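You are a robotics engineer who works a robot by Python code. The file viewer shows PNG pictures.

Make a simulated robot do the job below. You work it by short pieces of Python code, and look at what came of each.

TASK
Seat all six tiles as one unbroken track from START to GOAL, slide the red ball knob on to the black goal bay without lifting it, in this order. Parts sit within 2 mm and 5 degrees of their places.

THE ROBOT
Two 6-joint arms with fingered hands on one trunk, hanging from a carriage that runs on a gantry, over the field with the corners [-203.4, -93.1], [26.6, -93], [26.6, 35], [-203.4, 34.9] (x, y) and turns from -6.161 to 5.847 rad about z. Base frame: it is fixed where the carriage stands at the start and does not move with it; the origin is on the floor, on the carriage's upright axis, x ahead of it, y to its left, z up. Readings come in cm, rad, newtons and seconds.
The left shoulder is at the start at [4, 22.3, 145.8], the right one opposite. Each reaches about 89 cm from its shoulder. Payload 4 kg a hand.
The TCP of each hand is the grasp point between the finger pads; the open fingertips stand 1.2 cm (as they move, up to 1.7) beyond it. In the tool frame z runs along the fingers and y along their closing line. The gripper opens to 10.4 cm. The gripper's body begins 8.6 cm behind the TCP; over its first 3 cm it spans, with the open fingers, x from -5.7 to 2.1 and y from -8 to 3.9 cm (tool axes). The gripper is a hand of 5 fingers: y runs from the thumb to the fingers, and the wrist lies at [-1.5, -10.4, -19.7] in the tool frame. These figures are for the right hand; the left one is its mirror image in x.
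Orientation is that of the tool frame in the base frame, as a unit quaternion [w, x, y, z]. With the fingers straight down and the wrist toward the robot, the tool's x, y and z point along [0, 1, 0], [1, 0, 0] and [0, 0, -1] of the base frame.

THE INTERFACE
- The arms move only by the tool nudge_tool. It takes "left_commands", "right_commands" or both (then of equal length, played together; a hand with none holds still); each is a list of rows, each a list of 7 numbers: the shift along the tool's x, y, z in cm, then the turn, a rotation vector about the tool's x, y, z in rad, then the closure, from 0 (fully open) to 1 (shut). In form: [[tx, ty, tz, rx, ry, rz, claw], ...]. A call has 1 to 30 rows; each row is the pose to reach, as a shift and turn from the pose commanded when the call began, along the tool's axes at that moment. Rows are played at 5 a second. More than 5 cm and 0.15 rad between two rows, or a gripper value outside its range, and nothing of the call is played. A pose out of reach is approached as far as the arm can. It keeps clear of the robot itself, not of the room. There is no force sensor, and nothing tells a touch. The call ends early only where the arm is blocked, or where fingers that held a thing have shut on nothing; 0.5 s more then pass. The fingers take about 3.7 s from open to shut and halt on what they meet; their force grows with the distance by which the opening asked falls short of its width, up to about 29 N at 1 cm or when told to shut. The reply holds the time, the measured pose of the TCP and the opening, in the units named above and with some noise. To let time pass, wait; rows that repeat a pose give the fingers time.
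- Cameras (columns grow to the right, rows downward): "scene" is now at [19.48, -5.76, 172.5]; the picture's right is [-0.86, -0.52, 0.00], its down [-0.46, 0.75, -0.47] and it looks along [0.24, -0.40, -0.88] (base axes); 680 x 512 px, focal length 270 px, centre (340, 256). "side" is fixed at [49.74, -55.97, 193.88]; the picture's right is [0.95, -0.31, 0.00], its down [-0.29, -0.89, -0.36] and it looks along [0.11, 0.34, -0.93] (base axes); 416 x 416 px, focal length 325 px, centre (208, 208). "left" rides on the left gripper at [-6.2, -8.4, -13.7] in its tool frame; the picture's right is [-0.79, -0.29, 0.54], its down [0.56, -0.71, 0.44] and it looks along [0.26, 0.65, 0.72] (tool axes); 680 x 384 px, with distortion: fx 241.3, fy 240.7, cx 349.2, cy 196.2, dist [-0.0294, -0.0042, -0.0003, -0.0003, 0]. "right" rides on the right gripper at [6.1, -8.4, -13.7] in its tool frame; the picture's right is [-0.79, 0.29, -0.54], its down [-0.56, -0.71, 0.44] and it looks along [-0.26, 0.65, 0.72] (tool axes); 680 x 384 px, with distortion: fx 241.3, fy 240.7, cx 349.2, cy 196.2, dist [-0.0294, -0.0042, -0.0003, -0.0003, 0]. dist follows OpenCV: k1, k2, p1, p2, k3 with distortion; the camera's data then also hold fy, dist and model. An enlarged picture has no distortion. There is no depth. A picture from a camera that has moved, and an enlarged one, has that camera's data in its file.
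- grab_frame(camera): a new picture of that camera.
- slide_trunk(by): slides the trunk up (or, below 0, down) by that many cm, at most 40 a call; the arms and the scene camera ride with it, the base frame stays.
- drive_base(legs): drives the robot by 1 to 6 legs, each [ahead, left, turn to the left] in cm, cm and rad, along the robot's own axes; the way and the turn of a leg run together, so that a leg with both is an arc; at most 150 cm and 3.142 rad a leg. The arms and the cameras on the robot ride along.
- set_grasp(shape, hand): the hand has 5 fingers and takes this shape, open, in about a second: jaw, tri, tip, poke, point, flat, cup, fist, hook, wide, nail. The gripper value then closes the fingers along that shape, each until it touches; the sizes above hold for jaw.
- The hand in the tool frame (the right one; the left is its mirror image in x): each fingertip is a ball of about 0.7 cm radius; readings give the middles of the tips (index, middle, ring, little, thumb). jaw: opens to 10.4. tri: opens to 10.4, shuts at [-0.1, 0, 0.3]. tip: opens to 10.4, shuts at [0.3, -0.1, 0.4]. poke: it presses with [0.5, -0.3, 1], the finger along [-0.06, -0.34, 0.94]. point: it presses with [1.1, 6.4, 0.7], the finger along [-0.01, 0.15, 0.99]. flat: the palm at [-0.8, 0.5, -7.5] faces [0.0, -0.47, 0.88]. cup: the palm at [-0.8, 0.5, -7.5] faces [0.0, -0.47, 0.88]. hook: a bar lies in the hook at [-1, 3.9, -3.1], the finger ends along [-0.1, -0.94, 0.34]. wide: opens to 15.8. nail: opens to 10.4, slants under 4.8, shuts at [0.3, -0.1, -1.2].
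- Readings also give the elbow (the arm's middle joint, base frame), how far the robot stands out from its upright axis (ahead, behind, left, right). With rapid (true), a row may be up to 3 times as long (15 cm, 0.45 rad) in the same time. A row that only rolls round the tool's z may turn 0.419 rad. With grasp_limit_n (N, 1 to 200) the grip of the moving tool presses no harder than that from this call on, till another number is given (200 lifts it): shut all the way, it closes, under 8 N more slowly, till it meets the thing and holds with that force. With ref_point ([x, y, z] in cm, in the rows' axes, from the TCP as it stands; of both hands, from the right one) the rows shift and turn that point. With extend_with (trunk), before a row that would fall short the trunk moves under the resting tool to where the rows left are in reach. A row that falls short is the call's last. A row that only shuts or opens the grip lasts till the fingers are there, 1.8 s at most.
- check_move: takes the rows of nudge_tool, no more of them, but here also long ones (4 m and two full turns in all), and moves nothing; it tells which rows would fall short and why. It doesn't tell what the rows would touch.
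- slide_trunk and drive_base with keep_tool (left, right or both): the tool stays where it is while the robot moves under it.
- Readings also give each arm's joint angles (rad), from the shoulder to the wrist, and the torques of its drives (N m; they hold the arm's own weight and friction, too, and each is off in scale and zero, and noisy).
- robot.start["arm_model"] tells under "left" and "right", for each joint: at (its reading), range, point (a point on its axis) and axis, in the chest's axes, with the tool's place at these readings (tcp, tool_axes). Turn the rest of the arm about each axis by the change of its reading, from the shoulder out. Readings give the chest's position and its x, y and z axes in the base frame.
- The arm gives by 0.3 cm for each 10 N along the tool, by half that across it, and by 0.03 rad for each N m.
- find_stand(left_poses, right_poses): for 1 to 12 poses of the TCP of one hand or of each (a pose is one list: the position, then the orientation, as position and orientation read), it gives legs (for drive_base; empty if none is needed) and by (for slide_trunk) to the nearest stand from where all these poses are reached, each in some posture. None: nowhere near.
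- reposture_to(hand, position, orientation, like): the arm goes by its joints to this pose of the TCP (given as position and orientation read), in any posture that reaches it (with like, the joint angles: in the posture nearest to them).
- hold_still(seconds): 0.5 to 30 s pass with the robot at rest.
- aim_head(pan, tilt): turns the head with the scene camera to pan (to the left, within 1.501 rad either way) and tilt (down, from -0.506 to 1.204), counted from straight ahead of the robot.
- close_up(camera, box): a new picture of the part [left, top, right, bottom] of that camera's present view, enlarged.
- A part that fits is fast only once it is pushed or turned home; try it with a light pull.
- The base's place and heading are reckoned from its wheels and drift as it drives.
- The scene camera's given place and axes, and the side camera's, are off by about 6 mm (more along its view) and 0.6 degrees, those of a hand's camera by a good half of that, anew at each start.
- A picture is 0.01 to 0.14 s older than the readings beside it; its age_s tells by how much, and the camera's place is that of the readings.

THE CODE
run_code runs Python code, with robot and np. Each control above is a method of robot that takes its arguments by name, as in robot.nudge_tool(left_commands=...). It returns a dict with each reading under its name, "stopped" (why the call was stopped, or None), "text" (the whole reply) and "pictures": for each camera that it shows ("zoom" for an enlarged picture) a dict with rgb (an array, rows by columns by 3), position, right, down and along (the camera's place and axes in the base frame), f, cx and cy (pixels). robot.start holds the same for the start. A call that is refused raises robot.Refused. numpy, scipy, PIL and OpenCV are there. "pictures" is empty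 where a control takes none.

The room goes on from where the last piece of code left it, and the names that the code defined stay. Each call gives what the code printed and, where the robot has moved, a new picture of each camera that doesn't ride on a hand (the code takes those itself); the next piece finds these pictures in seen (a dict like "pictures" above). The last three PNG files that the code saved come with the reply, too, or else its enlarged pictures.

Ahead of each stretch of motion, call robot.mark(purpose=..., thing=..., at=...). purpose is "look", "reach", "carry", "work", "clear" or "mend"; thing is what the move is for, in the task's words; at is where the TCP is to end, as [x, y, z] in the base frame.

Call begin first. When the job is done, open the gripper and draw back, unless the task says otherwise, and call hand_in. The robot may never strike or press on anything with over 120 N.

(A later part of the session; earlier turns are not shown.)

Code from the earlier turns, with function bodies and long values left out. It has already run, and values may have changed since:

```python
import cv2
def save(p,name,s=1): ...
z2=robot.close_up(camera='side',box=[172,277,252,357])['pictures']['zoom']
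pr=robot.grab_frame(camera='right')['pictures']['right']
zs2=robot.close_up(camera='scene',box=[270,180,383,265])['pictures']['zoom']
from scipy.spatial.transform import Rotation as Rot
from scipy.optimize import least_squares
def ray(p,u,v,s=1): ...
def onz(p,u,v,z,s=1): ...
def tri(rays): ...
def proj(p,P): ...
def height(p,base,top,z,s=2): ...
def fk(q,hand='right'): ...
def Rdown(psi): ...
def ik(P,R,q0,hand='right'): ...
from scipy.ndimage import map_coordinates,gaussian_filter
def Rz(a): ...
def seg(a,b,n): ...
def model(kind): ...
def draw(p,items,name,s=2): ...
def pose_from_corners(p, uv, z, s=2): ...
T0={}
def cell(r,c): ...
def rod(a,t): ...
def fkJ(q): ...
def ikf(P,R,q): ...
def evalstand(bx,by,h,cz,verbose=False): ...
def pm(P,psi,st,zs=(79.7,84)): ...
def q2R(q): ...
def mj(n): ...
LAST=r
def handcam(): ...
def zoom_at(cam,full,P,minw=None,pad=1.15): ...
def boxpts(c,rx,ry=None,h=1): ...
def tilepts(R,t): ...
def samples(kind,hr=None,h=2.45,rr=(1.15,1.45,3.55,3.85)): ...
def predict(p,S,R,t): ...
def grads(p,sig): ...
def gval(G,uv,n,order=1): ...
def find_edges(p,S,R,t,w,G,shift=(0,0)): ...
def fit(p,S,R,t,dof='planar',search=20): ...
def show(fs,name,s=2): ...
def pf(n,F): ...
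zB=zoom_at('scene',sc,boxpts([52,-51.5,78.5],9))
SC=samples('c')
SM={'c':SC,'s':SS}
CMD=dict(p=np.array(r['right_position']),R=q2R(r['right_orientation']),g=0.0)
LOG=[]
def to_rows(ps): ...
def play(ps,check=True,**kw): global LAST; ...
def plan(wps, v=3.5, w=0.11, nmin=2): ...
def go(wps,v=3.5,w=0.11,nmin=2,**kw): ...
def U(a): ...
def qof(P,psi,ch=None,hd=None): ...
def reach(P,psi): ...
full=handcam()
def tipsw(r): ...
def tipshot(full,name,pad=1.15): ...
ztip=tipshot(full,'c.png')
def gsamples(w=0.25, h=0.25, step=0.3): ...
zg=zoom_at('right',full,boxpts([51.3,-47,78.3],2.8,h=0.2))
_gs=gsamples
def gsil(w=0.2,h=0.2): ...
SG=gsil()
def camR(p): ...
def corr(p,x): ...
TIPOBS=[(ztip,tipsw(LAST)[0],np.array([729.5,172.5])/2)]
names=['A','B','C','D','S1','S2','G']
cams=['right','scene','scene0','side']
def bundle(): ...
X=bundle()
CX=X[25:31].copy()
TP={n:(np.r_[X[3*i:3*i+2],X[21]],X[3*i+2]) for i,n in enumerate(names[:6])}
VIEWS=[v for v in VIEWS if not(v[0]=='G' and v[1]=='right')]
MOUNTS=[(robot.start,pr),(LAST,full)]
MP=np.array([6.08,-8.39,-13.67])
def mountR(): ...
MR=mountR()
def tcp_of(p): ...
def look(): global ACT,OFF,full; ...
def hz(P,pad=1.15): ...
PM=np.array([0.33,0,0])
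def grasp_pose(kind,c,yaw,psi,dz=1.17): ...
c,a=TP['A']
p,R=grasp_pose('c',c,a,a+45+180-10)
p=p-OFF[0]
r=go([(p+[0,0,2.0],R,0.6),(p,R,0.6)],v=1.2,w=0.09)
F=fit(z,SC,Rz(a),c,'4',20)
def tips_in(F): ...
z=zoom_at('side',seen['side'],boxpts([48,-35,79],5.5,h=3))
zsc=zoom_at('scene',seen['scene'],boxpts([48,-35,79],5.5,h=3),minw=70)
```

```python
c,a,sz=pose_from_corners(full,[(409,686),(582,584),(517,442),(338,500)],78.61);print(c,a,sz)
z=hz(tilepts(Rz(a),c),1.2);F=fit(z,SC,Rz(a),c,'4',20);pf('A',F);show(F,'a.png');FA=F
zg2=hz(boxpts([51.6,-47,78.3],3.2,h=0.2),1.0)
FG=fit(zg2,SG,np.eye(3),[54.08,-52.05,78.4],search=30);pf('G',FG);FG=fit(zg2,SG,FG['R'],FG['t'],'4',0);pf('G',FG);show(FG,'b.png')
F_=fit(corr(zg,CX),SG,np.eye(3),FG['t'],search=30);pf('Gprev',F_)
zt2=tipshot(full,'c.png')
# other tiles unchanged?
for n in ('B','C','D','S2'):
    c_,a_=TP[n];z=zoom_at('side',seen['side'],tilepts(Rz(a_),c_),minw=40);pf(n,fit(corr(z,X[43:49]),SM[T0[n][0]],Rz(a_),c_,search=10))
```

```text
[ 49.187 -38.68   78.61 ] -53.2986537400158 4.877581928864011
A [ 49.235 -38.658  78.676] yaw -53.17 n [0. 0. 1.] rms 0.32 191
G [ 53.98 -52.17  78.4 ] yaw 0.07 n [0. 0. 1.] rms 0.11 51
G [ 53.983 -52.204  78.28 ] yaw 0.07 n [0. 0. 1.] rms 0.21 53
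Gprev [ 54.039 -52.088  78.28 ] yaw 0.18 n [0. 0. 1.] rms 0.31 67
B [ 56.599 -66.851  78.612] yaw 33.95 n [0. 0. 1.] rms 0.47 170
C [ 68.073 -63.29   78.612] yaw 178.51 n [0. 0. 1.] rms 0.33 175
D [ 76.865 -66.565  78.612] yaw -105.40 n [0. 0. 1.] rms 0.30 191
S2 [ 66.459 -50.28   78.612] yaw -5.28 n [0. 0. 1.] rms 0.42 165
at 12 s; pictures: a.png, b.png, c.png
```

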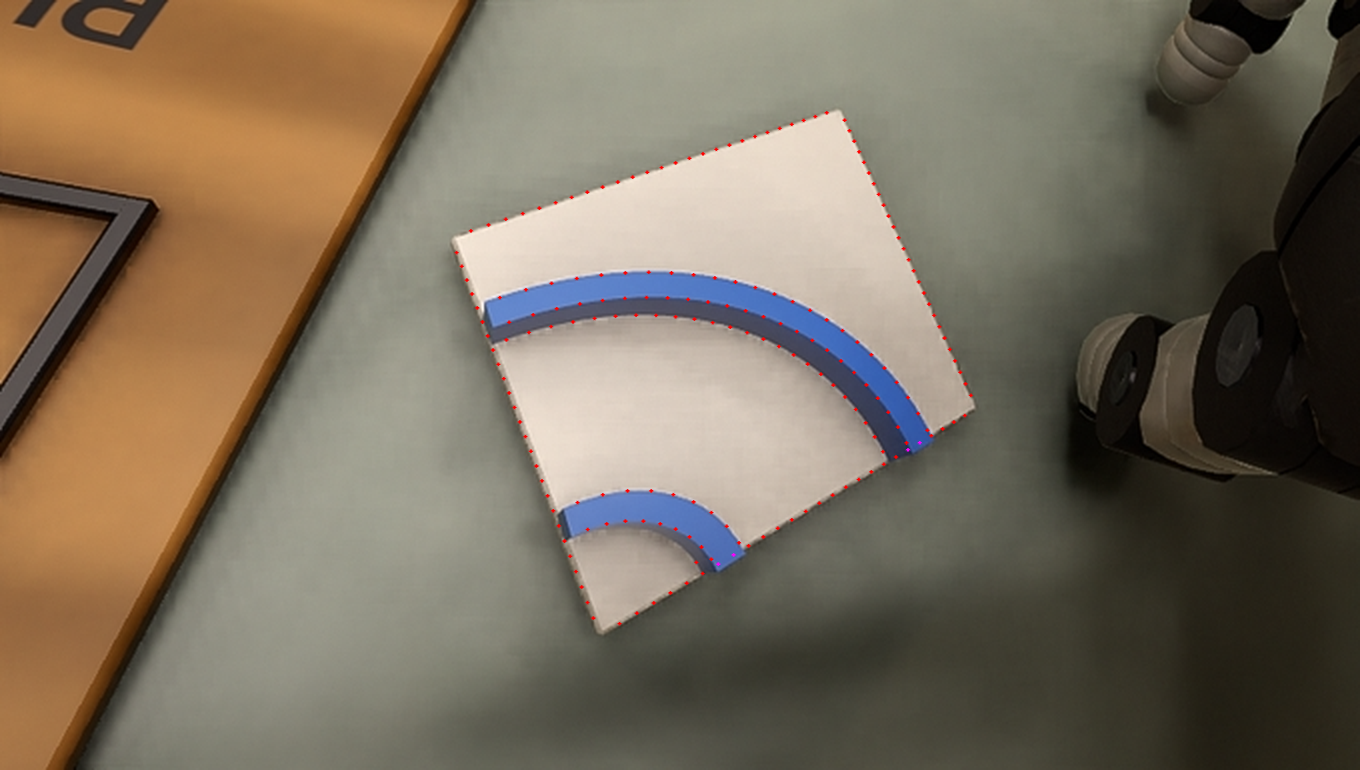

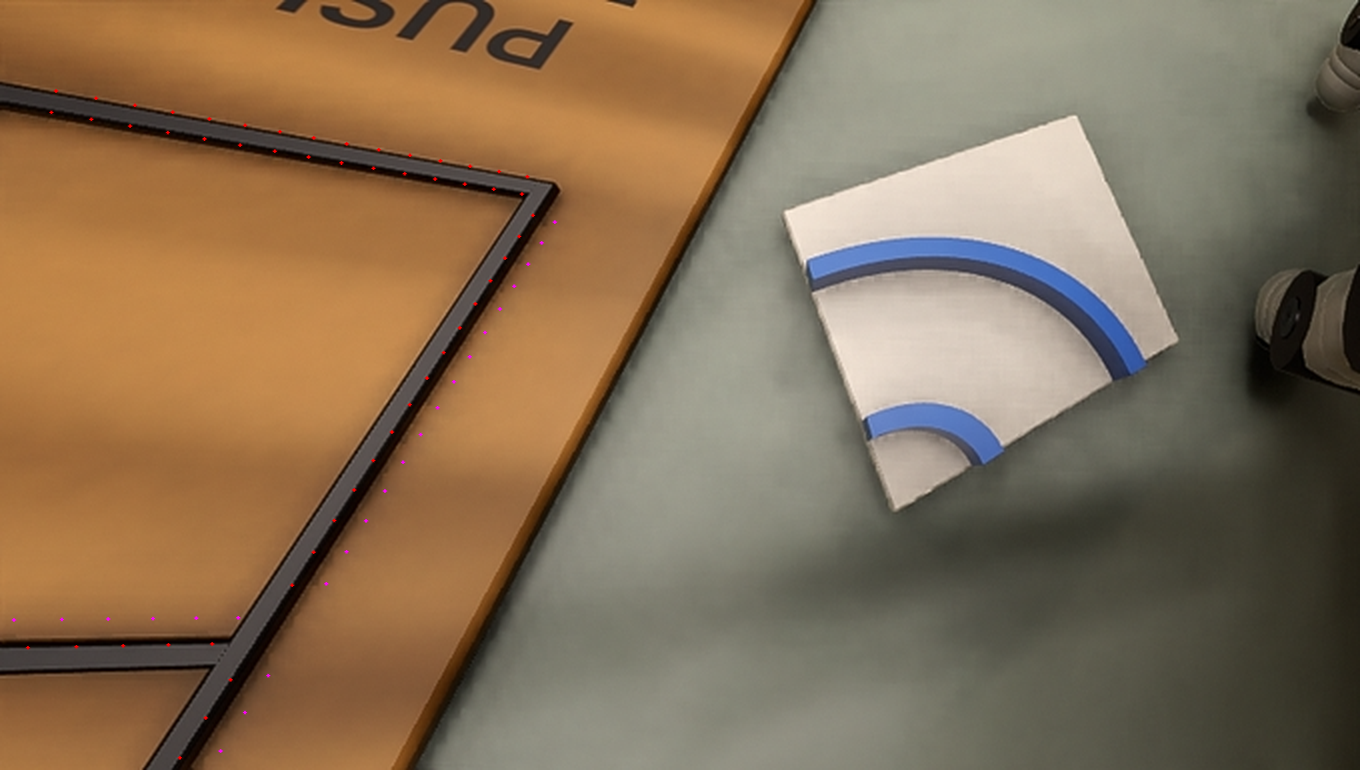

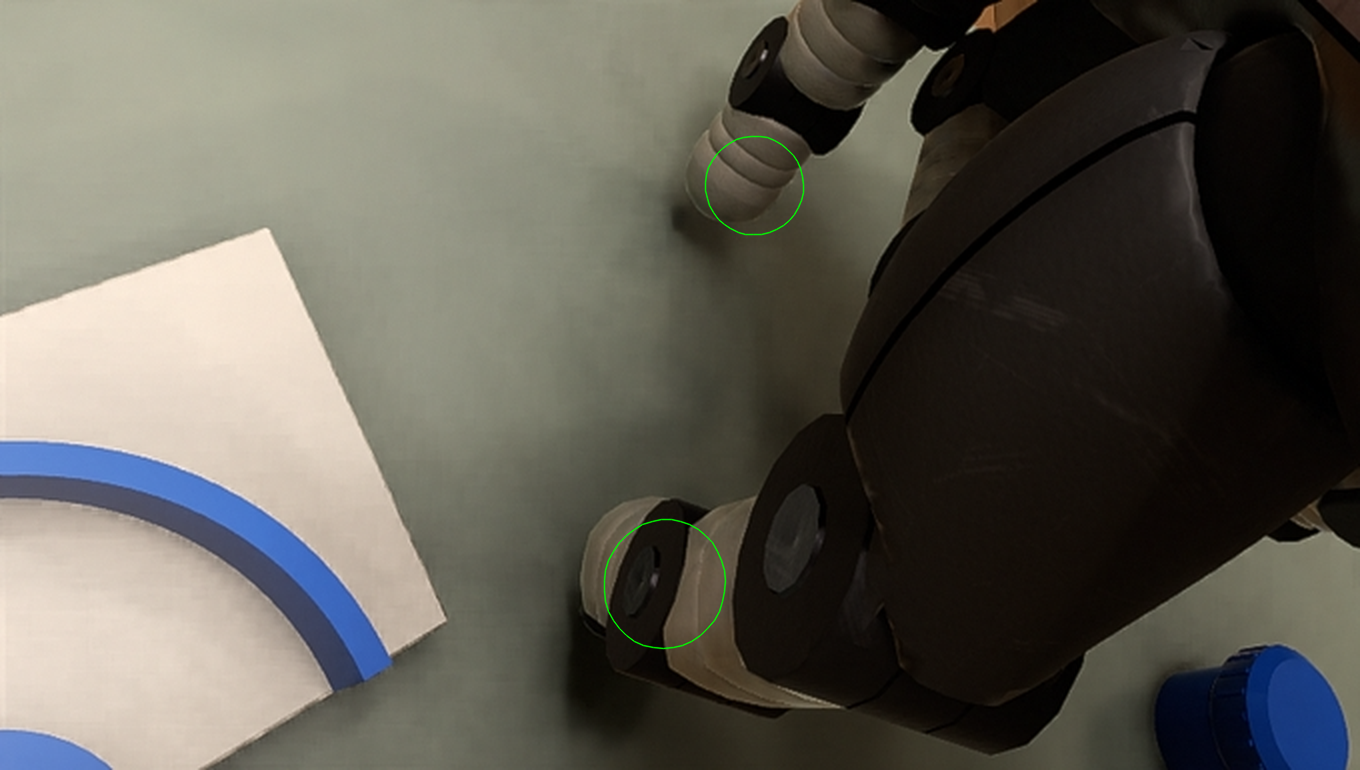

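```python
def ggr(p,sig):
    im=p['rgb'].astype(float);w=im[...,0]-im[...,2]
    return gaussian_filter(w,sig,order=(0,1)),gaussian_filter(w,sig,order=(1,0))
def gv(G,uv,n,order=1):
    co=[uv[...,1]-0.5,uv[...,0]-0.5]
    return np.maximum(map_coordinates(G[0],co,order=order)*n[...,0]+map_coordinates(G[1],co,order=order)*n[...,1],0)
def gpred(p,S,R,t):
    uv,n,ok=predict(p,S,R,t);o=proj(p,(S[:,:3]+0.01*np.c_[S[:,10:12],0*S[:,0]])@R.T+t)-uv
    return uv,n*np.sign((o*n).sum(1))[:,None],ok
def gfit(p,R,t,dof='4',search=30,S=None,mask=None):
    S=SG if S is None else S;R=np.array(R);t=np.array(t,float);shift=np.zeros(2)
    def pr_(R,t):
        uv,n,ok=gpred(p,S,R,t)
        if mask is not None: ok&=map_coordinates(mask,[uv[:,1],uv[:,0]],order=0)==0
        return uv,n,ok
    if search:
        G=ggr(p,3.0);uv,n,ok=pr_(R,t);g=np.arange(-search,search+1,2.);sh=np.array([(a,b) for a in g for b in g])
        shift=sh[gv(G,uv[ok][None]+sh[:,None],n[ok][None]+0*sh[:,None],0).sum(1).argmax()]
    G=ggr(p,0.9);lum=gaussian_filter(p['rgb'].astype(float)[...,2],0.7)
    for w in (8,5,3,2,2):
        uv,n,ok=pr_(R,t);uv=uv+shift;shift=np.zeros(2);d=np.arange(-w,w+.01,0.25)
        g=gv(G,uv[:,None]+d[None,:,None]*n[:,None],n[:,None]+0*d[None,:,None]);k=g.argmax(1)
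        ok&=(g.max(1)>7)&(k>0)&(k<len(d)-1);e=uv+d[k][:,None]*n
        a,b,c=[gv(G,e+s*n,n) for s in(-1,0,1)];e=e+np.clip(0.5*(a-c)/np.minimum(a-2*b+c,-1e-6),-.6,.6)[:,None]*n
        def mk(x):
            if dof=='planar':return Rz(np.degrees(x[2]))@R,t+[x[0],x[1],0]
            if dof=='4':return Rz(np.degrees(x[3]))@R,t+x[:3]
            return Rot.from_rotvec(x[3:]).as_matrix()@R,t+x[:3]
        def f(x):
            r_,t_=mk(x);return ((proj(p,S[ok,:3]@r_.T+t_)-e[ok])*n[ok]).sum(1)
        x0=np.zeros({'planar':3,'4':4}.get(dof,6))
        if w==8:x0=least_squares(f,x0,loss='soft_l1').x
        s=least_squares(f,x0,loss='cauchy',f_scale=w/4);R,t=mk(s.x)
    return dict(R=R,t=t,yaw=np.degrees(np.arctan2(R[1,0],R[0,0])),rms=float(np.median(abs(s.fun))*1.48),n=int(ok.sum()),e=e,nn=n,ok=ok,p=p,S=S)
VIEWS=[v for v in VIEWS if v[0]!='G']
for z,cam,v,x in ((zg2,'right',3,None),(zg,'right',1,CX),(zB,'scene',2,X[31:37]),(z2,'side',2,X[43:49]),(zs2,'scene0',2,X[37:43])):
    F=gfit(z if x is None else corr(z,x),np.eye(3),[54.08,-52.0,78.4]);pf(cam,F);VIEWS.append(('G',cam,v,F))
    if v==3:show(F,'a.png')
def tipP(p,tl):
    a,R=tcp_of(p);return a+R@np.array(tl)
TIPOBS=[(ztip,tipP(ztip,[0.75,2.74,0.4]),np.array([729.5,172.5])/2)]
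names=['A','B','C','D','S1','S2','G']
def bundle(x0=None,rep=True):
    vids=sorted({v for n,c,v,F in VIEWS if c=='right'})
    x0=np.r_[X[:49],np.zeros(6*len(vids))]
    def f(x,rep=False):
        out=[];cx=x[25:49].reshape(4,6);vx=x[49:].reshape(-1,6)
        for n,c,v,F in VIEWS:
            i=names.index(n);t=np.r_[x[3*i:3*i+2],x[22] if n=='G' else x[21]];R=Rz(x[3*i+2]);ok=F['ok'];S=F['S'][ok];P=S[:,:3].copy()
            if n=='G':P[:,:2]+=S[:,10:12]*(x[23]-F.get('w',0.2))/2;P[:,2]=(S[:,9]==0)*x[24]
            p=corr(F['p'].get('raw',F['p']),cx[cams.index(c)]+(vx[vids.index(v)] if c=='right' else 0))
            e=((proj(p,P@R.T+t)-F['e'][ok])*F['nn'][ok]).sum(1)
            if rep:print(n,c,v,round(np.median(abs(e))*1.48,2),end='; ')
            out.append(np.sign(e)*np.sqrt(2*(np.sqrt(1+(e/.5)**2)-1))*0.4)
        for p,P,uv in TIPOBS:
            p=corr(p.get('raw',p),cx[0]);out.append((proj(p,P)[0]-uv)/p['f']*18/0.06)
        sg=np.array([[.3,.3,.5,.006,.006,.006]]+[[.7,.7,1.2,.012,.012,.012]]*3)
        out.append((cx/sg).ravel());out.append((vx/[.06,.06,.06,.0015,.0015,.0015]).ravel())
        return np.concatenate(out)
    s=least_squares(f,x0,x_scale='jac',max_nfev=40);x=s.x;f(x,True);sd=np.sqrt(np.diag(np.linalg.inv(s.jac.T@s.jac)))
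    print();print(x[:21].reshape(7,3),x[21:25],sd[21:25],sd[:3]);print(x[25:49].reshape(4,6),sd[25:31]);print(x[49:].reshape(-1,6)*[1,1,1,10,10,10])
    return x
X=bundle()
for r_,p_ in MOUNTS: print(q2R(r_['right_orientation']).T@(p_['position']-r_['right_position']))
```

```text
right [ 54.123 -52.249  78.786] yaw 0.03 n [0. 0. 1.] rms 0.28 54
right [ 54.099 -52.003  78.502] yaw 0.16 n [0. 0. 1.] rms 0.53 65
scene [ 54.051 -51.907  78.889] yaw 0.11 n [0. 0. 1.] rms 0.41 478
side [ 54.023 -52.042  78.954] yaw 0.17 n [0. 0. 1.] rms 0.51 447
scene0 [ 53.964 -51.868  78.873] yaw 0.09 n [0. 0. 1.] rms 0.31 376
S1 right 0 0.52; S2 right 0 0.4; D right 0 0.4; A right 1 0.27; B scene 2 0.26; C scene 2 0.27; D scene 2 0.37; B side 2 0.5; C side 2 0.39; D side 2 0.36; S2 side 2 0.59; S2 scene 2 0.23; A scene0 2 0.29; A side 2 0.2; S1 scene0 2 0.34; S1 side 2 0.23; B scene0 2 0.22; C scene0 2 0.3; D scene0 2 0.3; S2 scene0 2 0.32; G right 3 0.09; G right 1 0.29; G scene 2 0.21; G side 2 0.16; G scene0 2 0.17; 
[[  45.189  -32.253  -52.384]
 [  56.659  -66.872   33.866]
 [  68.116  -63.321  178.49 ]
 [  76.906  -66.605 -105.48 ]
 [  60.285  -32.28    37.099]
 [  66.525  -50.333   -5.387]
 [  54.129  -52.06     0.091]] [78.708 78.691  0.24   0.184] [0.112 0.113 0.006 0.025] [0.052 0.054 0.223]
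[[ 0.192  0.019 -0.017 -0.002 -0.001 -0.001]
 [ 0.23  -0.491  0.279  0.     0.003 -0.004]
 [ 0.468 -0.913  0.148 -0.003  0.001 -0.003]
 [-0.451  0.489  0.228 -0.001  0.006  0.   ]] [0.059 0.069 0.098 0.003 0.002 0.003]
[[ 0.016 -0.009 -0.017 -0.003  0.01  -0.002]
 [-0.056 -0.009 -0.077 -0.004 -0.018  0.009]
 [ 0.059  0.049  0.093  0.003  0.009 -0.008]]
[  6.134  -8.503 -13.62 ]
[  5.956  -8.298 -13.641]
[  5.956  -8.298 -13.641]
[  6.236  -8.383 -13.69 ]
at 12 s; pictures: a.png
```

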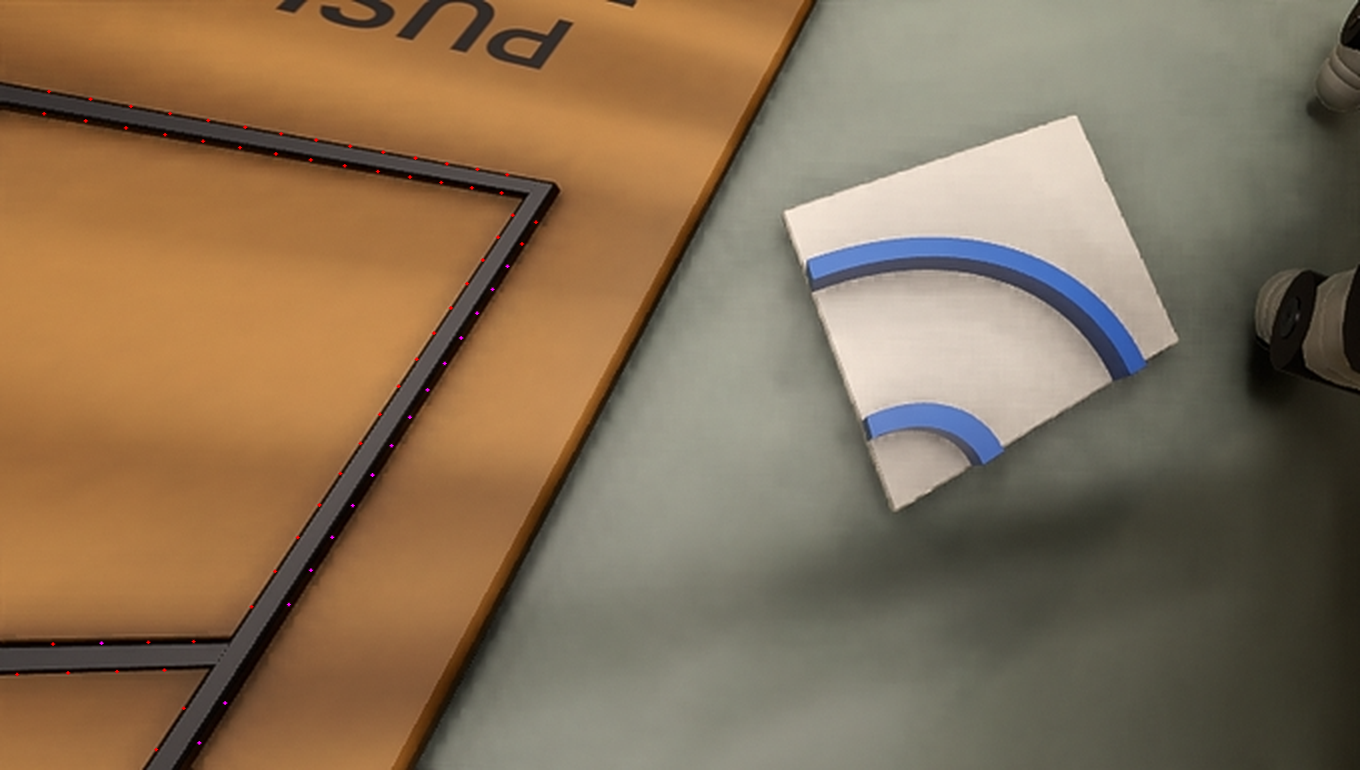

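```python
CX=X[25:31].copy();TP={n:(np.r_[X[3*i:3*i+2],X[21]],X[3*i+2]) for i,n in enumerate(names[:6])}
G0=np.r_[X[18:20],X[22]];GY=X[20];SG=gsil(0.24,0.2)
F=fit(corr(FA['p']['raw'],CX+X[61:67]),SC,FA['R'],FA['t'],'4',10);pf('A',F)
TP['A2']=(np.r_[F['t'][:2],78.7],F['yaw'])
KOFF=np.array([0.09,0.04,0.15])
c,a=TP['A2'];p,R=grasp_pose('c',c,a,a+45+180-10,1.22);print(p)
robot.mark(purpose='mend',thing='curve tile 1, which has shifted',at=list(p))
p=p-KOFF;p0=CMD['p']
r=go([(p0+[0.1,-0.2,1.6],R,0.6),((p0+p)/2+[0,0,2.6],R,0.6),(p+[0,0,1.5],R,0.6)],v=1.8,w=0.09)
look()
z=hz(tilepts(Rz(a),c),1.3);F=fit(z,SC,Rz(a),c,'4',20);pf('A',F);show(F,'a.png');tips_in(F)
```

```text
A [ 49.245 -38.467  78.66 ] yaw -53.20 n [0. 0. 1.] rms 0.31 191
[ 50.387 -38.303  79.92 ]
t 13.6 rows 8 stopped None pos [50.37, -38.38, 81.39] err [ 0.073 -0.037  0.12 ] [-0.001  0.002  0.001] w 4.02 tips [0.75, 2.74, 0.4] [0.01, -2.88, 0.34] chest 145.77
act [ 50.287 -38.497  81.591] off [-0.01  -0.154  0.321] [-0.058  0.187  0.183]
A [ 49.195 -38.599  78.892] yaw -53.13 n [0. 0. 1.] rms 0.38 187
tips in tile [[-1.237 -1.255  2.309]
 [ 2.935  2.583  2.351]] r [5.298 0.443]
at 14 s; pictures: scene, side, a.png
```

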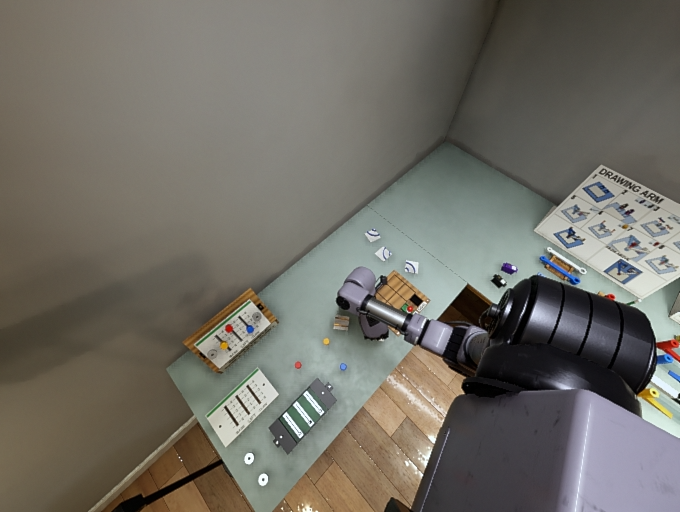

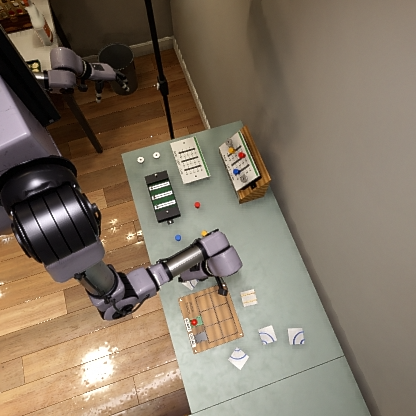

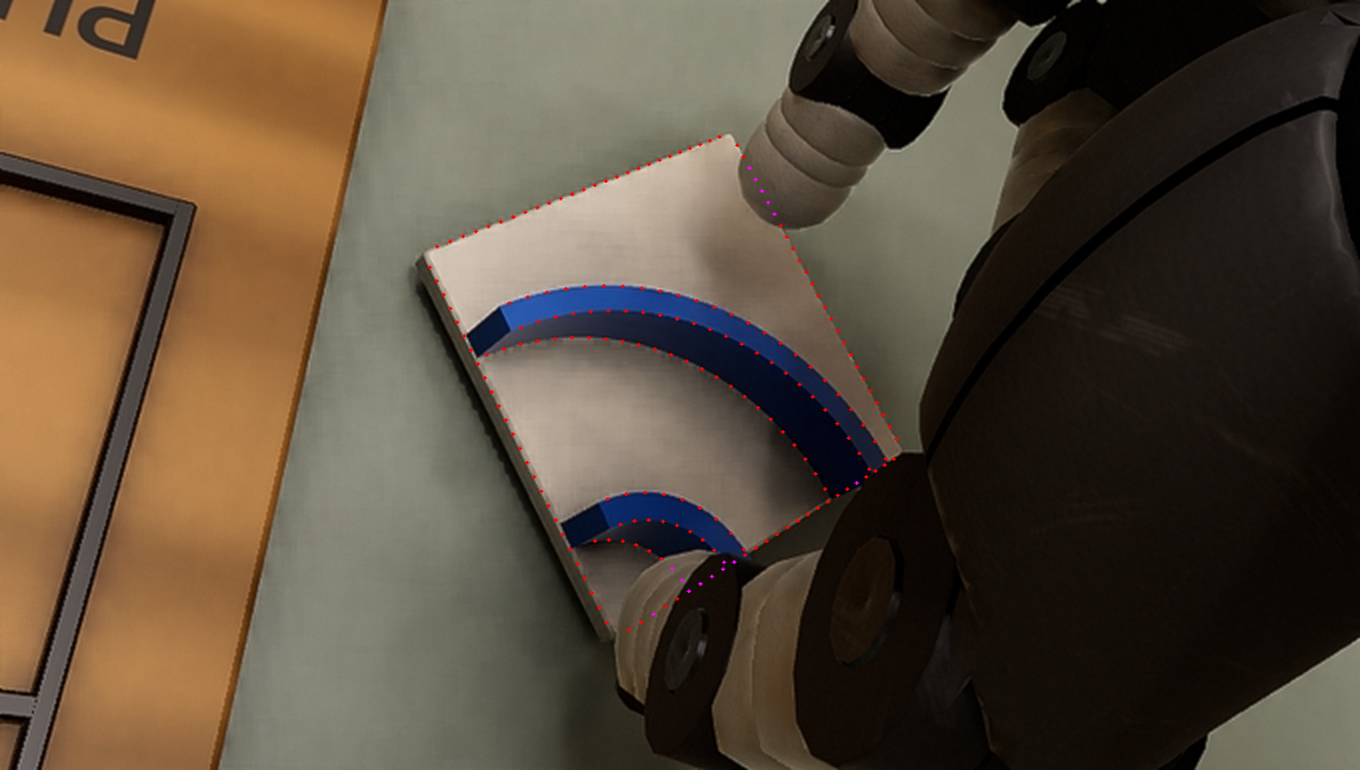

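```python
p=CMD['p']+[0,0.05,-1.5]
robot.mark(purpose='reach',thing='curve tile 1',at=list(p+KOFF))
ps=plan([(p,R,0.6)],v=0.8)+[(p,R,1.0)]
r=play(ps,grasp_limit_n=8)
look()
z=hz(tilepts(Rz(a),c),1.3);F=fit(z,SC,Rz(a),c,'6',30);pf('A',F);show(F,'a.png');tips_in(F)
print(r['text'][-900:])
```

```text
t 16.4 rows 5 stopped None pos [50.28, -38.37, 79.88] err [-0.017 -0.077  0.11 ] [-0.002  0.003  0.001] w 1.89 tips [0.74, 1.29, 0.45] [-0.22, -2.36, 0.35] chest 145.77
act [ 50.17  -38.31   79.839] off [-0.127 -0.017  0.069] [-0.091  0.206  0.137]
A [ 49.489 -38.436  78.588] yaw -51.40 n [-0.006 -0.005  1.   ] rms 0.34 145
tips in tile [[-0.345 -0.713  0.812]
 [ 2.176  2.096  0.877]] r [4.292 0.517]
6, 0.264, -0.628, 0.522]
left_joint torques: [-0.16, 8.37, -0.14, 4.37, -0.91, 0.63, 0.02]
left_elbow: [2.22, 28.3, 124.7]
right_position: [50.28, -38.37, 79.88]
right_orientation: [-0.002, -0.587, 0.81, 0.0]
right_width: 1.89
right_shape: tip
right_fingertips: [[0.74, 1.29, 0.45], [-0.96, -0.44, -5.28], [-2.64, -0.71, -6.09], [-4.19, -0.96, -6.49], [-0.22, -2.36, 0.35]]
right_joint angles: [-0.178, 0.175, 0.0, 1.506, 0.517, -1.887, -2.571]
right_joint torques: [2.11, 3.58, -0.7, 2.94, -0.46, -0.19, -0.02]
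right_elbow: [31.35, -40.76, 111.91]
right joints allow a turn about the tool's z of: [5.585, -0.349]
trunk travel left (down, up): [-71.1, 8.9]
robot x, y, heading: [23.43, -13.37, 0.252]
stands out: [38.0, 17.3, 53.5, 43.2]
chest position: [23.16, -13.57, 145.77]
chest axes: [[0.9684, 0.2492, 0.0001], [-0.2492, 0.9684, -0.0001], [-0.0001, 0.0001, 1.0]]
head pan, tilt: [-1.028, 1.079]
at 16 s; pictures: scene, side, a.png
```

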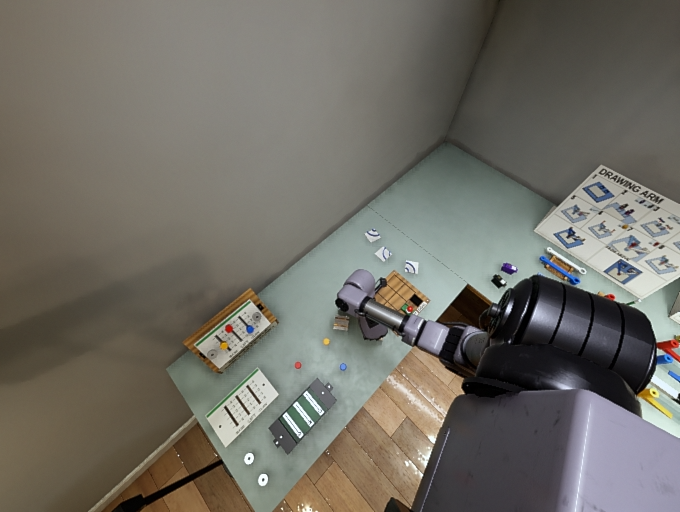

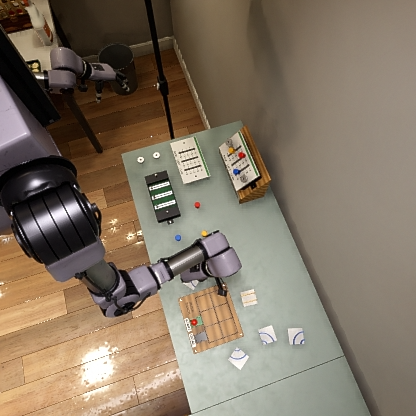

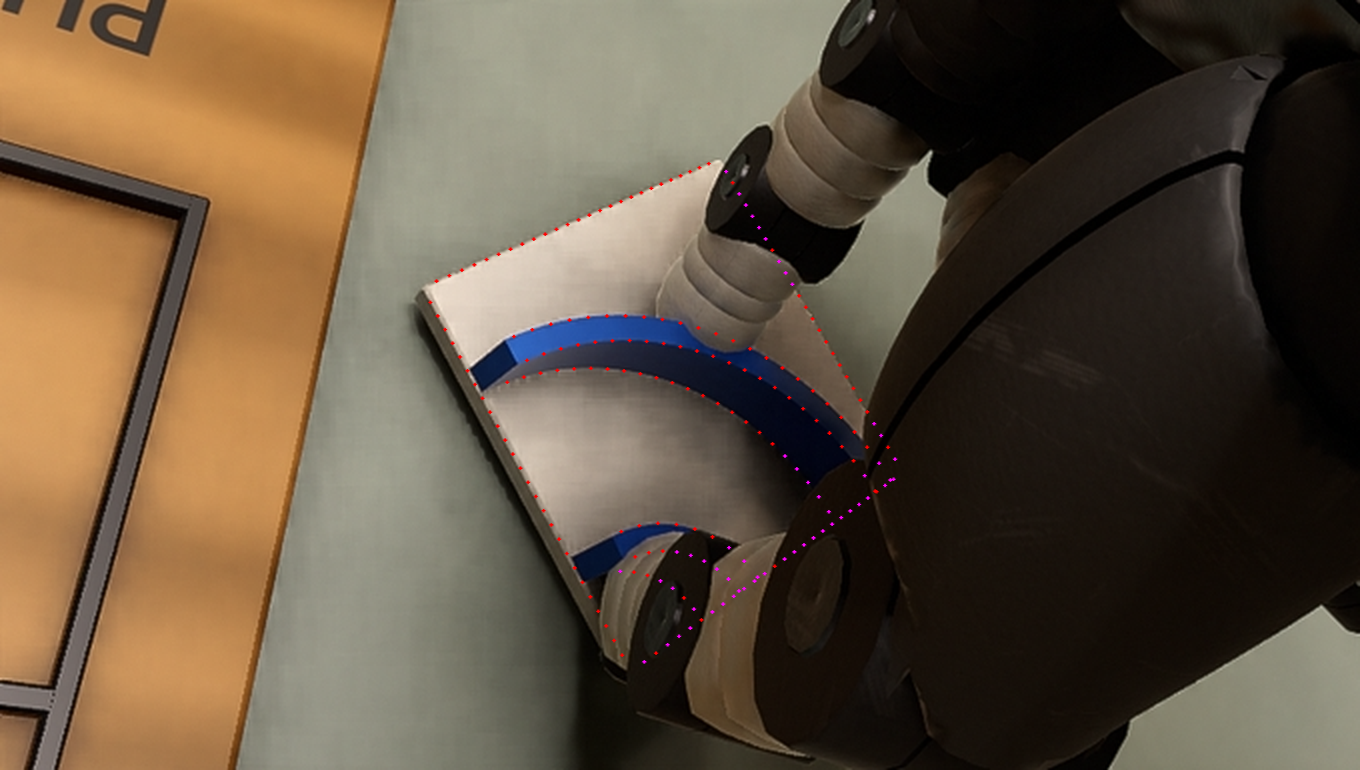

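```python
def inhand(F):
    a,R=tcp_of(F['p']);return R.T@F['R'],R.T@(F['t']-a)
def cellc(r_,c_): return np.array([-2.5+5*r_,5-5*c_,0.6])
def tool_for(Rt,tt,IH):
    R=Rt@IH[0].T;return tt-R@IH[1],R
def handmask(p):
    # rough mask of the hand (capsules in tool frame)
    a,R=tcp_of(p);H,W=p['rgb'].shape[:2];m=np.zeros((H,W),np.uint8);ti,th=np.array(LAST['right_fingertips'])[[0,4]]
    for A,B,r0,r1 in ((ti,ti+[0.2,0.8,-3],0.85,1.2),(ti+[0.2,0.8,-3],np.array([1,2,-8]),1.2,1.5),(th,th+[0.3,-0.6,-3],1.05,1.3),(th+[0.3,-0.6,-3],np.array([0.3,-4,-6.5]),1.3,1.7)):
        for s in np.linspace(0,1,10):
            P=a+R@(A+(B-A)*s);d=(P-p['position'])@p['along'];cv2.circle(m,tuple(proj(p,P)[0].astype(int)),int(p['f']*(r0+(r1-r0)*s)/d),1,-1)
    return m
def measure(kind,rc,yaw,name='a.png'):
    global IH,FT,FG
    Rt,tt=ACT[1]@IH[0],ACT[0]+ACT[1]@IH[1]
    z=hz(tilepts(Rt,tt),1.15);FT=fit(z,SM[kind],Rt,tt,'6',20);FT=fit(z,SM[kind],FT['R'],FT['t'],'6',0);pf('tile',FT);show(FT,name)
    n=inhand(FT);print('slip',n[1]-IH[1],np.degrees(Rot.from_matrix(n[0]@IH[0].T).as_rotvec()));IH=n
    P=np.array([[x,y,0] for x in(-5,0,5) for y in(-7.5,-2.5,2.5,7.5)]);P=P[np.linalg.norm(P-cellc(*rc),axis=1)<9]+G0
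    uv=proj(full,P);P=P[(uv[:,0]<420)&(uv[:,0]>60)]
    z=hz(P,1.08);mk=handmask(z);hull=cv2.convexHull(proj(z,boxpts([0,0,-.6],2.5,h=0.6)@FT['R'].T+FT['t']).astype(np.int32));cv2.fillConvexPoly(mk,hull,1)
    FG=gfit(z,Rz(GY),G0,'4',12,mask=mk);pf('grid',FG);show(FG,'g_'+name)
    return rel(rc,yaw)
def rel(rc,yaw,G=None):
    G=G or FG
    d=G['R'].T@(FT['t']-G['t'])-cellc(*rc);rv=Rot.from_matrix(G['R'].T@FT['R']@Rz(yaw).T).as_rotvec()
    print('REL',d,'rot deg',np.degrees(rv));return d,rv
IH=inhand(F)
p,R=tool_for(Rz(GY-90),G0+cellc(0,0)+[0,0,0.9],IH);p=p-KOFF;p0=CMD['p'];R0=CMD['R']
robot.mark(purpose='carry',thing='curve tile 1',at=list(p+KOFF-[0,0,0.9]))
r=go([(p0+[0,0,1.2],R0,1),(p0+[0.2,-0.7,2.2],Rz(-3)@R0,1),(p+[0,0.5,0.6],Rz(2)@R,1),(p,R,1)],v=1.4,w=0.11)
look();d,rv=measure('c',(0,0),-90)
```

```text
t 19.1 rows 11 stopped None pos [52.22, -47.34, 81.39] err [0.061 0.085 0.103] [0.    0.006 0.001] w 1.91 tips [0.73, 1.32, 0.38] [-0.03, -2.37, 0.3] chest 145.77
act [ 52.151 -47.36   81.431] off [-0.008  0.065  0.144] [0.136 0.333 0.143]
tile [ 51.516 -47.083  80.262] yaw -90.98 n [-0.005  0.002  1.   ] rms 0.28 136
slip [ 0.034 -0.036 -0.073] [ 0.546 -0.408  1.22 ]
grid [ 54.052 -52.08   78.713] yaw 0.06 n [0. 0. 1.] rms 0.36 171
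REL [-0.031  0.     0.948] rot deg [-0.112 -0.306 -1.041]
at 19 s; pictures: scene, side, a.png, g_a.png
```

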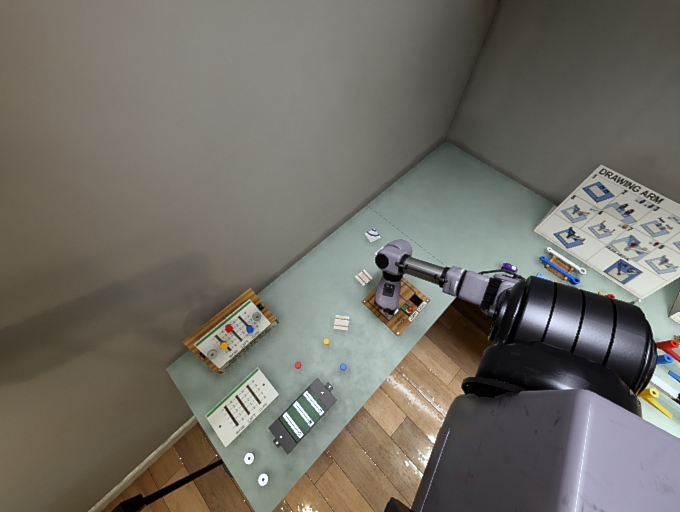

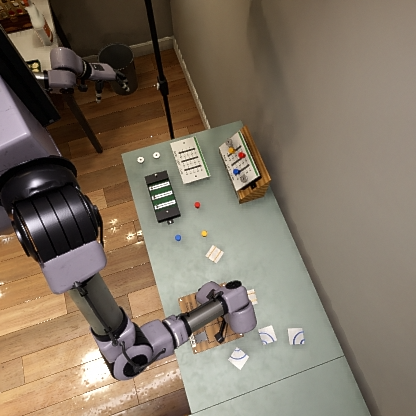

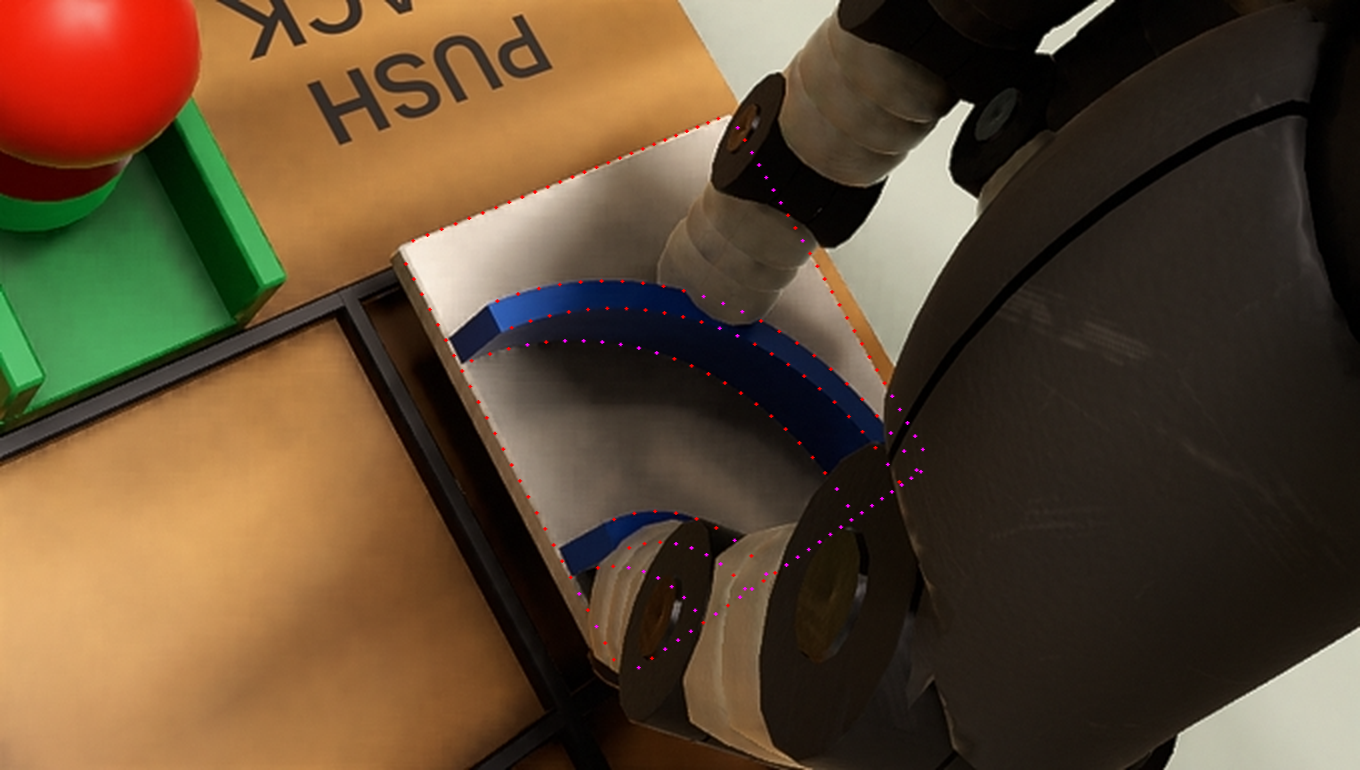

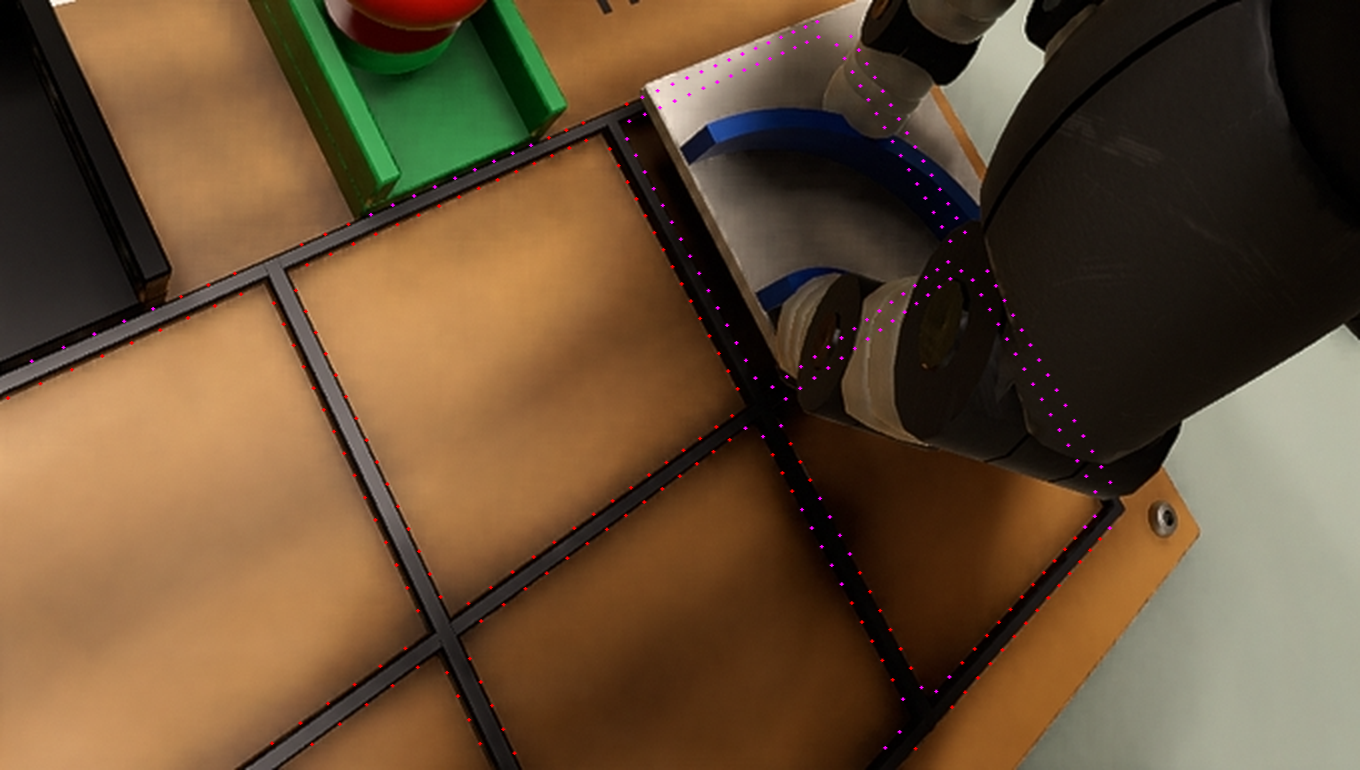

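```python
def corrected(d,rv,dz=0,dxy=(0,0)):
    # command that takes the tile to the seat (+dz), turning about the tile's middle
    dR=Rot.from_rotvec(-rv).as_matrix();lever=-CMD['R']@IH[1]
    return CMD['p']-d+dR@lever-lever+[dxy[0],dxy[1],dz],dR@CMD['R']
FG['w']=0.24;VIEWS.append(('G','right',10,FG))
p,R=corrected(d,rv,-0.04)
r=play([(p+[0,0,h],R,1) for h in (0.7,0.4,0.15,0)])
look();d,rv=measure('c',(0,0),-90)
print(r['right_joint torques'],LOG[-2][1]['right_joint torques'])
```

```text
t 20.0 rows 4 stopped None pos [52.37, -47.29, 80.47] err [0.168 0.126 0.175] [ 0.     0.001 -0.001] w 1.94 tips [0.73, 1.32, 0.38] [-0.03, -2.37, 0.3] chest 145.78
act [ 52.347 -47.424  80.609] off [ 0.145 -0.009  0.314] [ 0.123  0.026 -0.045]
tile [ 51.68  -47.13   79.444] yaw -89.90 n [-0.006  0.002  1.   ] rms 0.24 138
slip [ 0.008  0.035 -0.003] [ 0.108  0.039 -0.228]
grid [ 54.141 -52.131  78.781] yaw 0.08 n [0. 0. 1.] rms 0.31 172
REL [0.046 0.004 0.063] rot deg [-0.115 -0.339  0.02 ]
[1.44, 10.66, -0.57, 1.9, -0.69, 0.16, -0.03] [1.4, 11.28, -0.67, 2.7, -0.22, -0.22, -0.01]
at 20 s; pictures: scene, side, a.png, g_a.png
```

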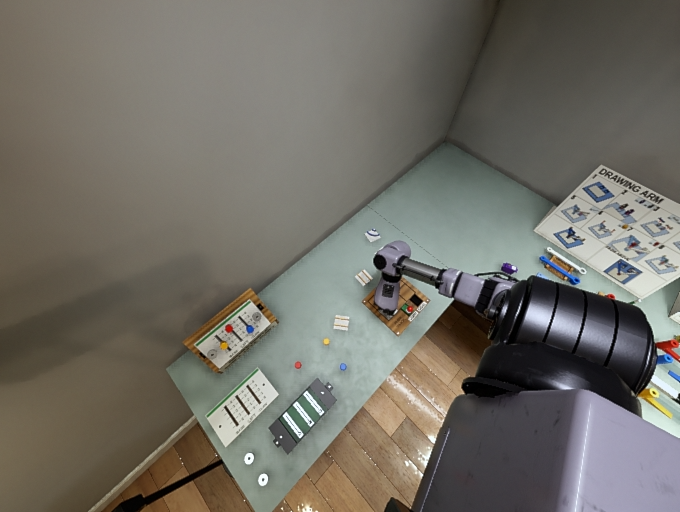

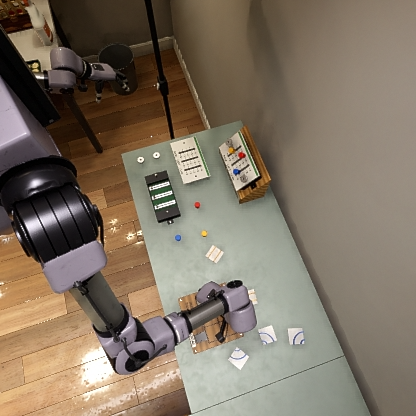

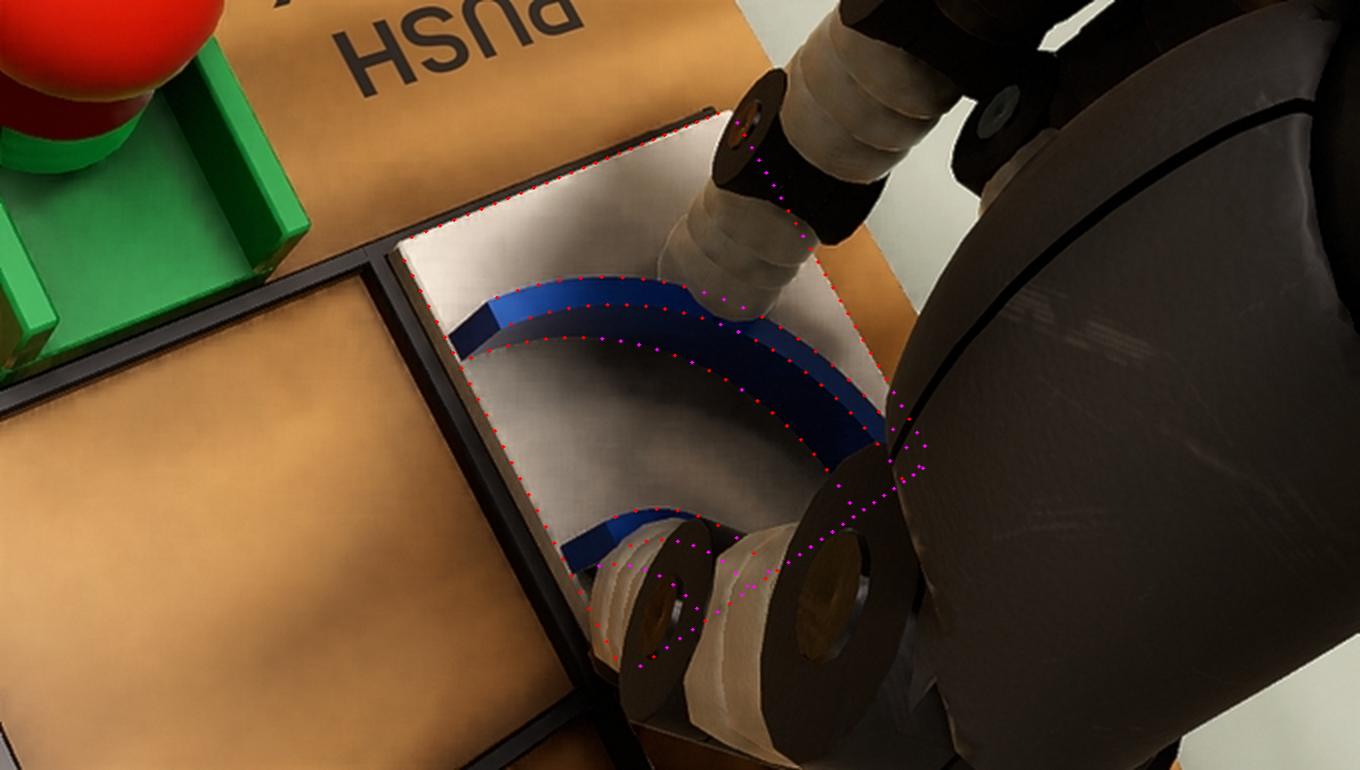

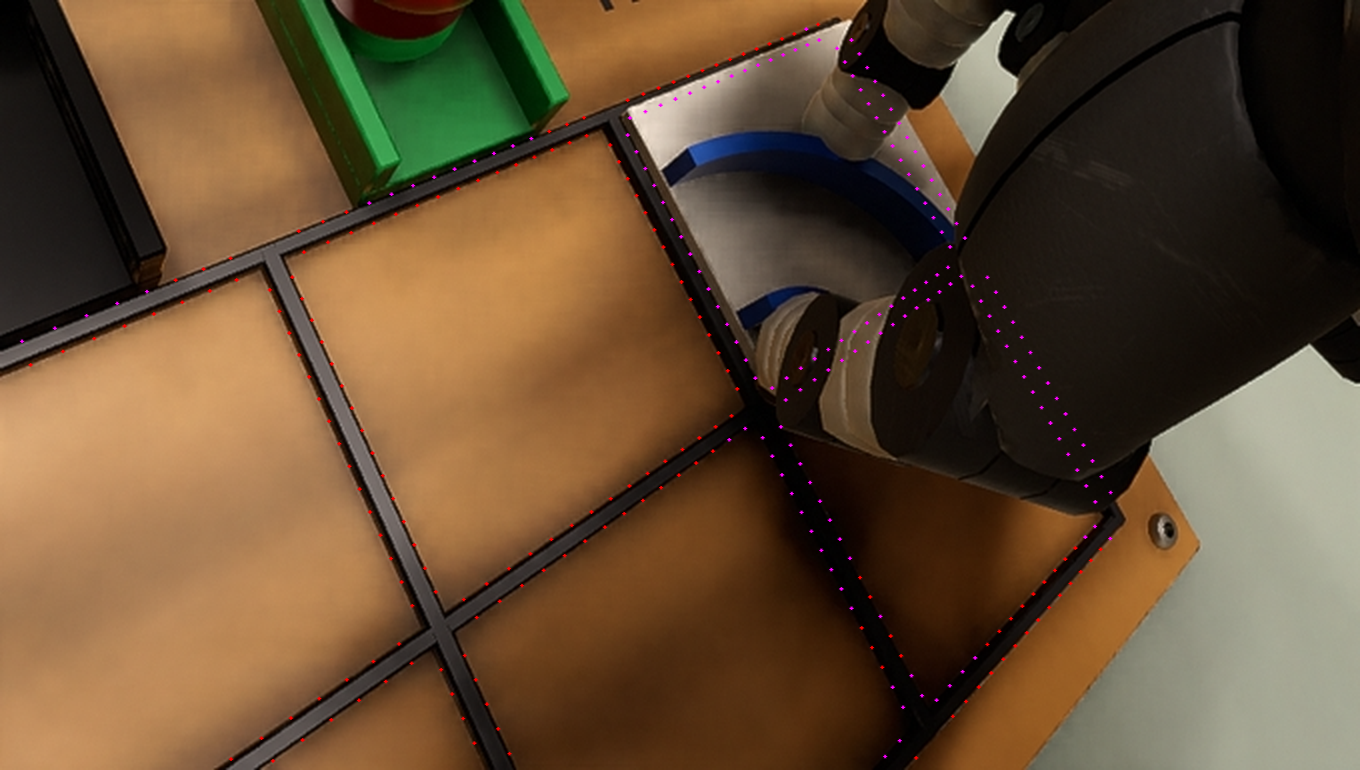

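```python
zz=FT['p']
def onplane(p,uv,G,axis,val,s=2):
    o,d=ray(p,*uv,s);o=G['R'].T@(o-G['t']);d=G['R'].T@d;return o+d*(val-o[axis])/d[axis]
for uv,y in (((245,285),1.05),((283,238),1.05),((310,226),1.35),((27,334),-1.35),((58,320),-1.05)):
    print(onplane(zz,uv,FG,1,y))
z=hz(boxpts(FG['t']+[-5,1,0.3],1.2,2.6,h=1.3),1.1);save(z,'a.png',2);zbay=z
z=zoom_at('scene',seen['scene'],boxpts(FG['t']+[-3.5,3.5,0],4.5,h=2),minw=40);save(z,'b.png',2)
z=hz(boxpts(FG['t']+[-7,-2.5,0.3],2.4,4.2,h=3),1.05);save(z,'c.png',2);zbay2=z;FGb=FG
```

```text
[-5.143  1.05   0.384]
[-5.155  1.05   1.588]
[-5.175  1.35   1.574]
[-5.147 -1.35   1.661]
[-5.19 -1.05  1.56]
at 20 s; pictures: a.png, b.png, c.png
```

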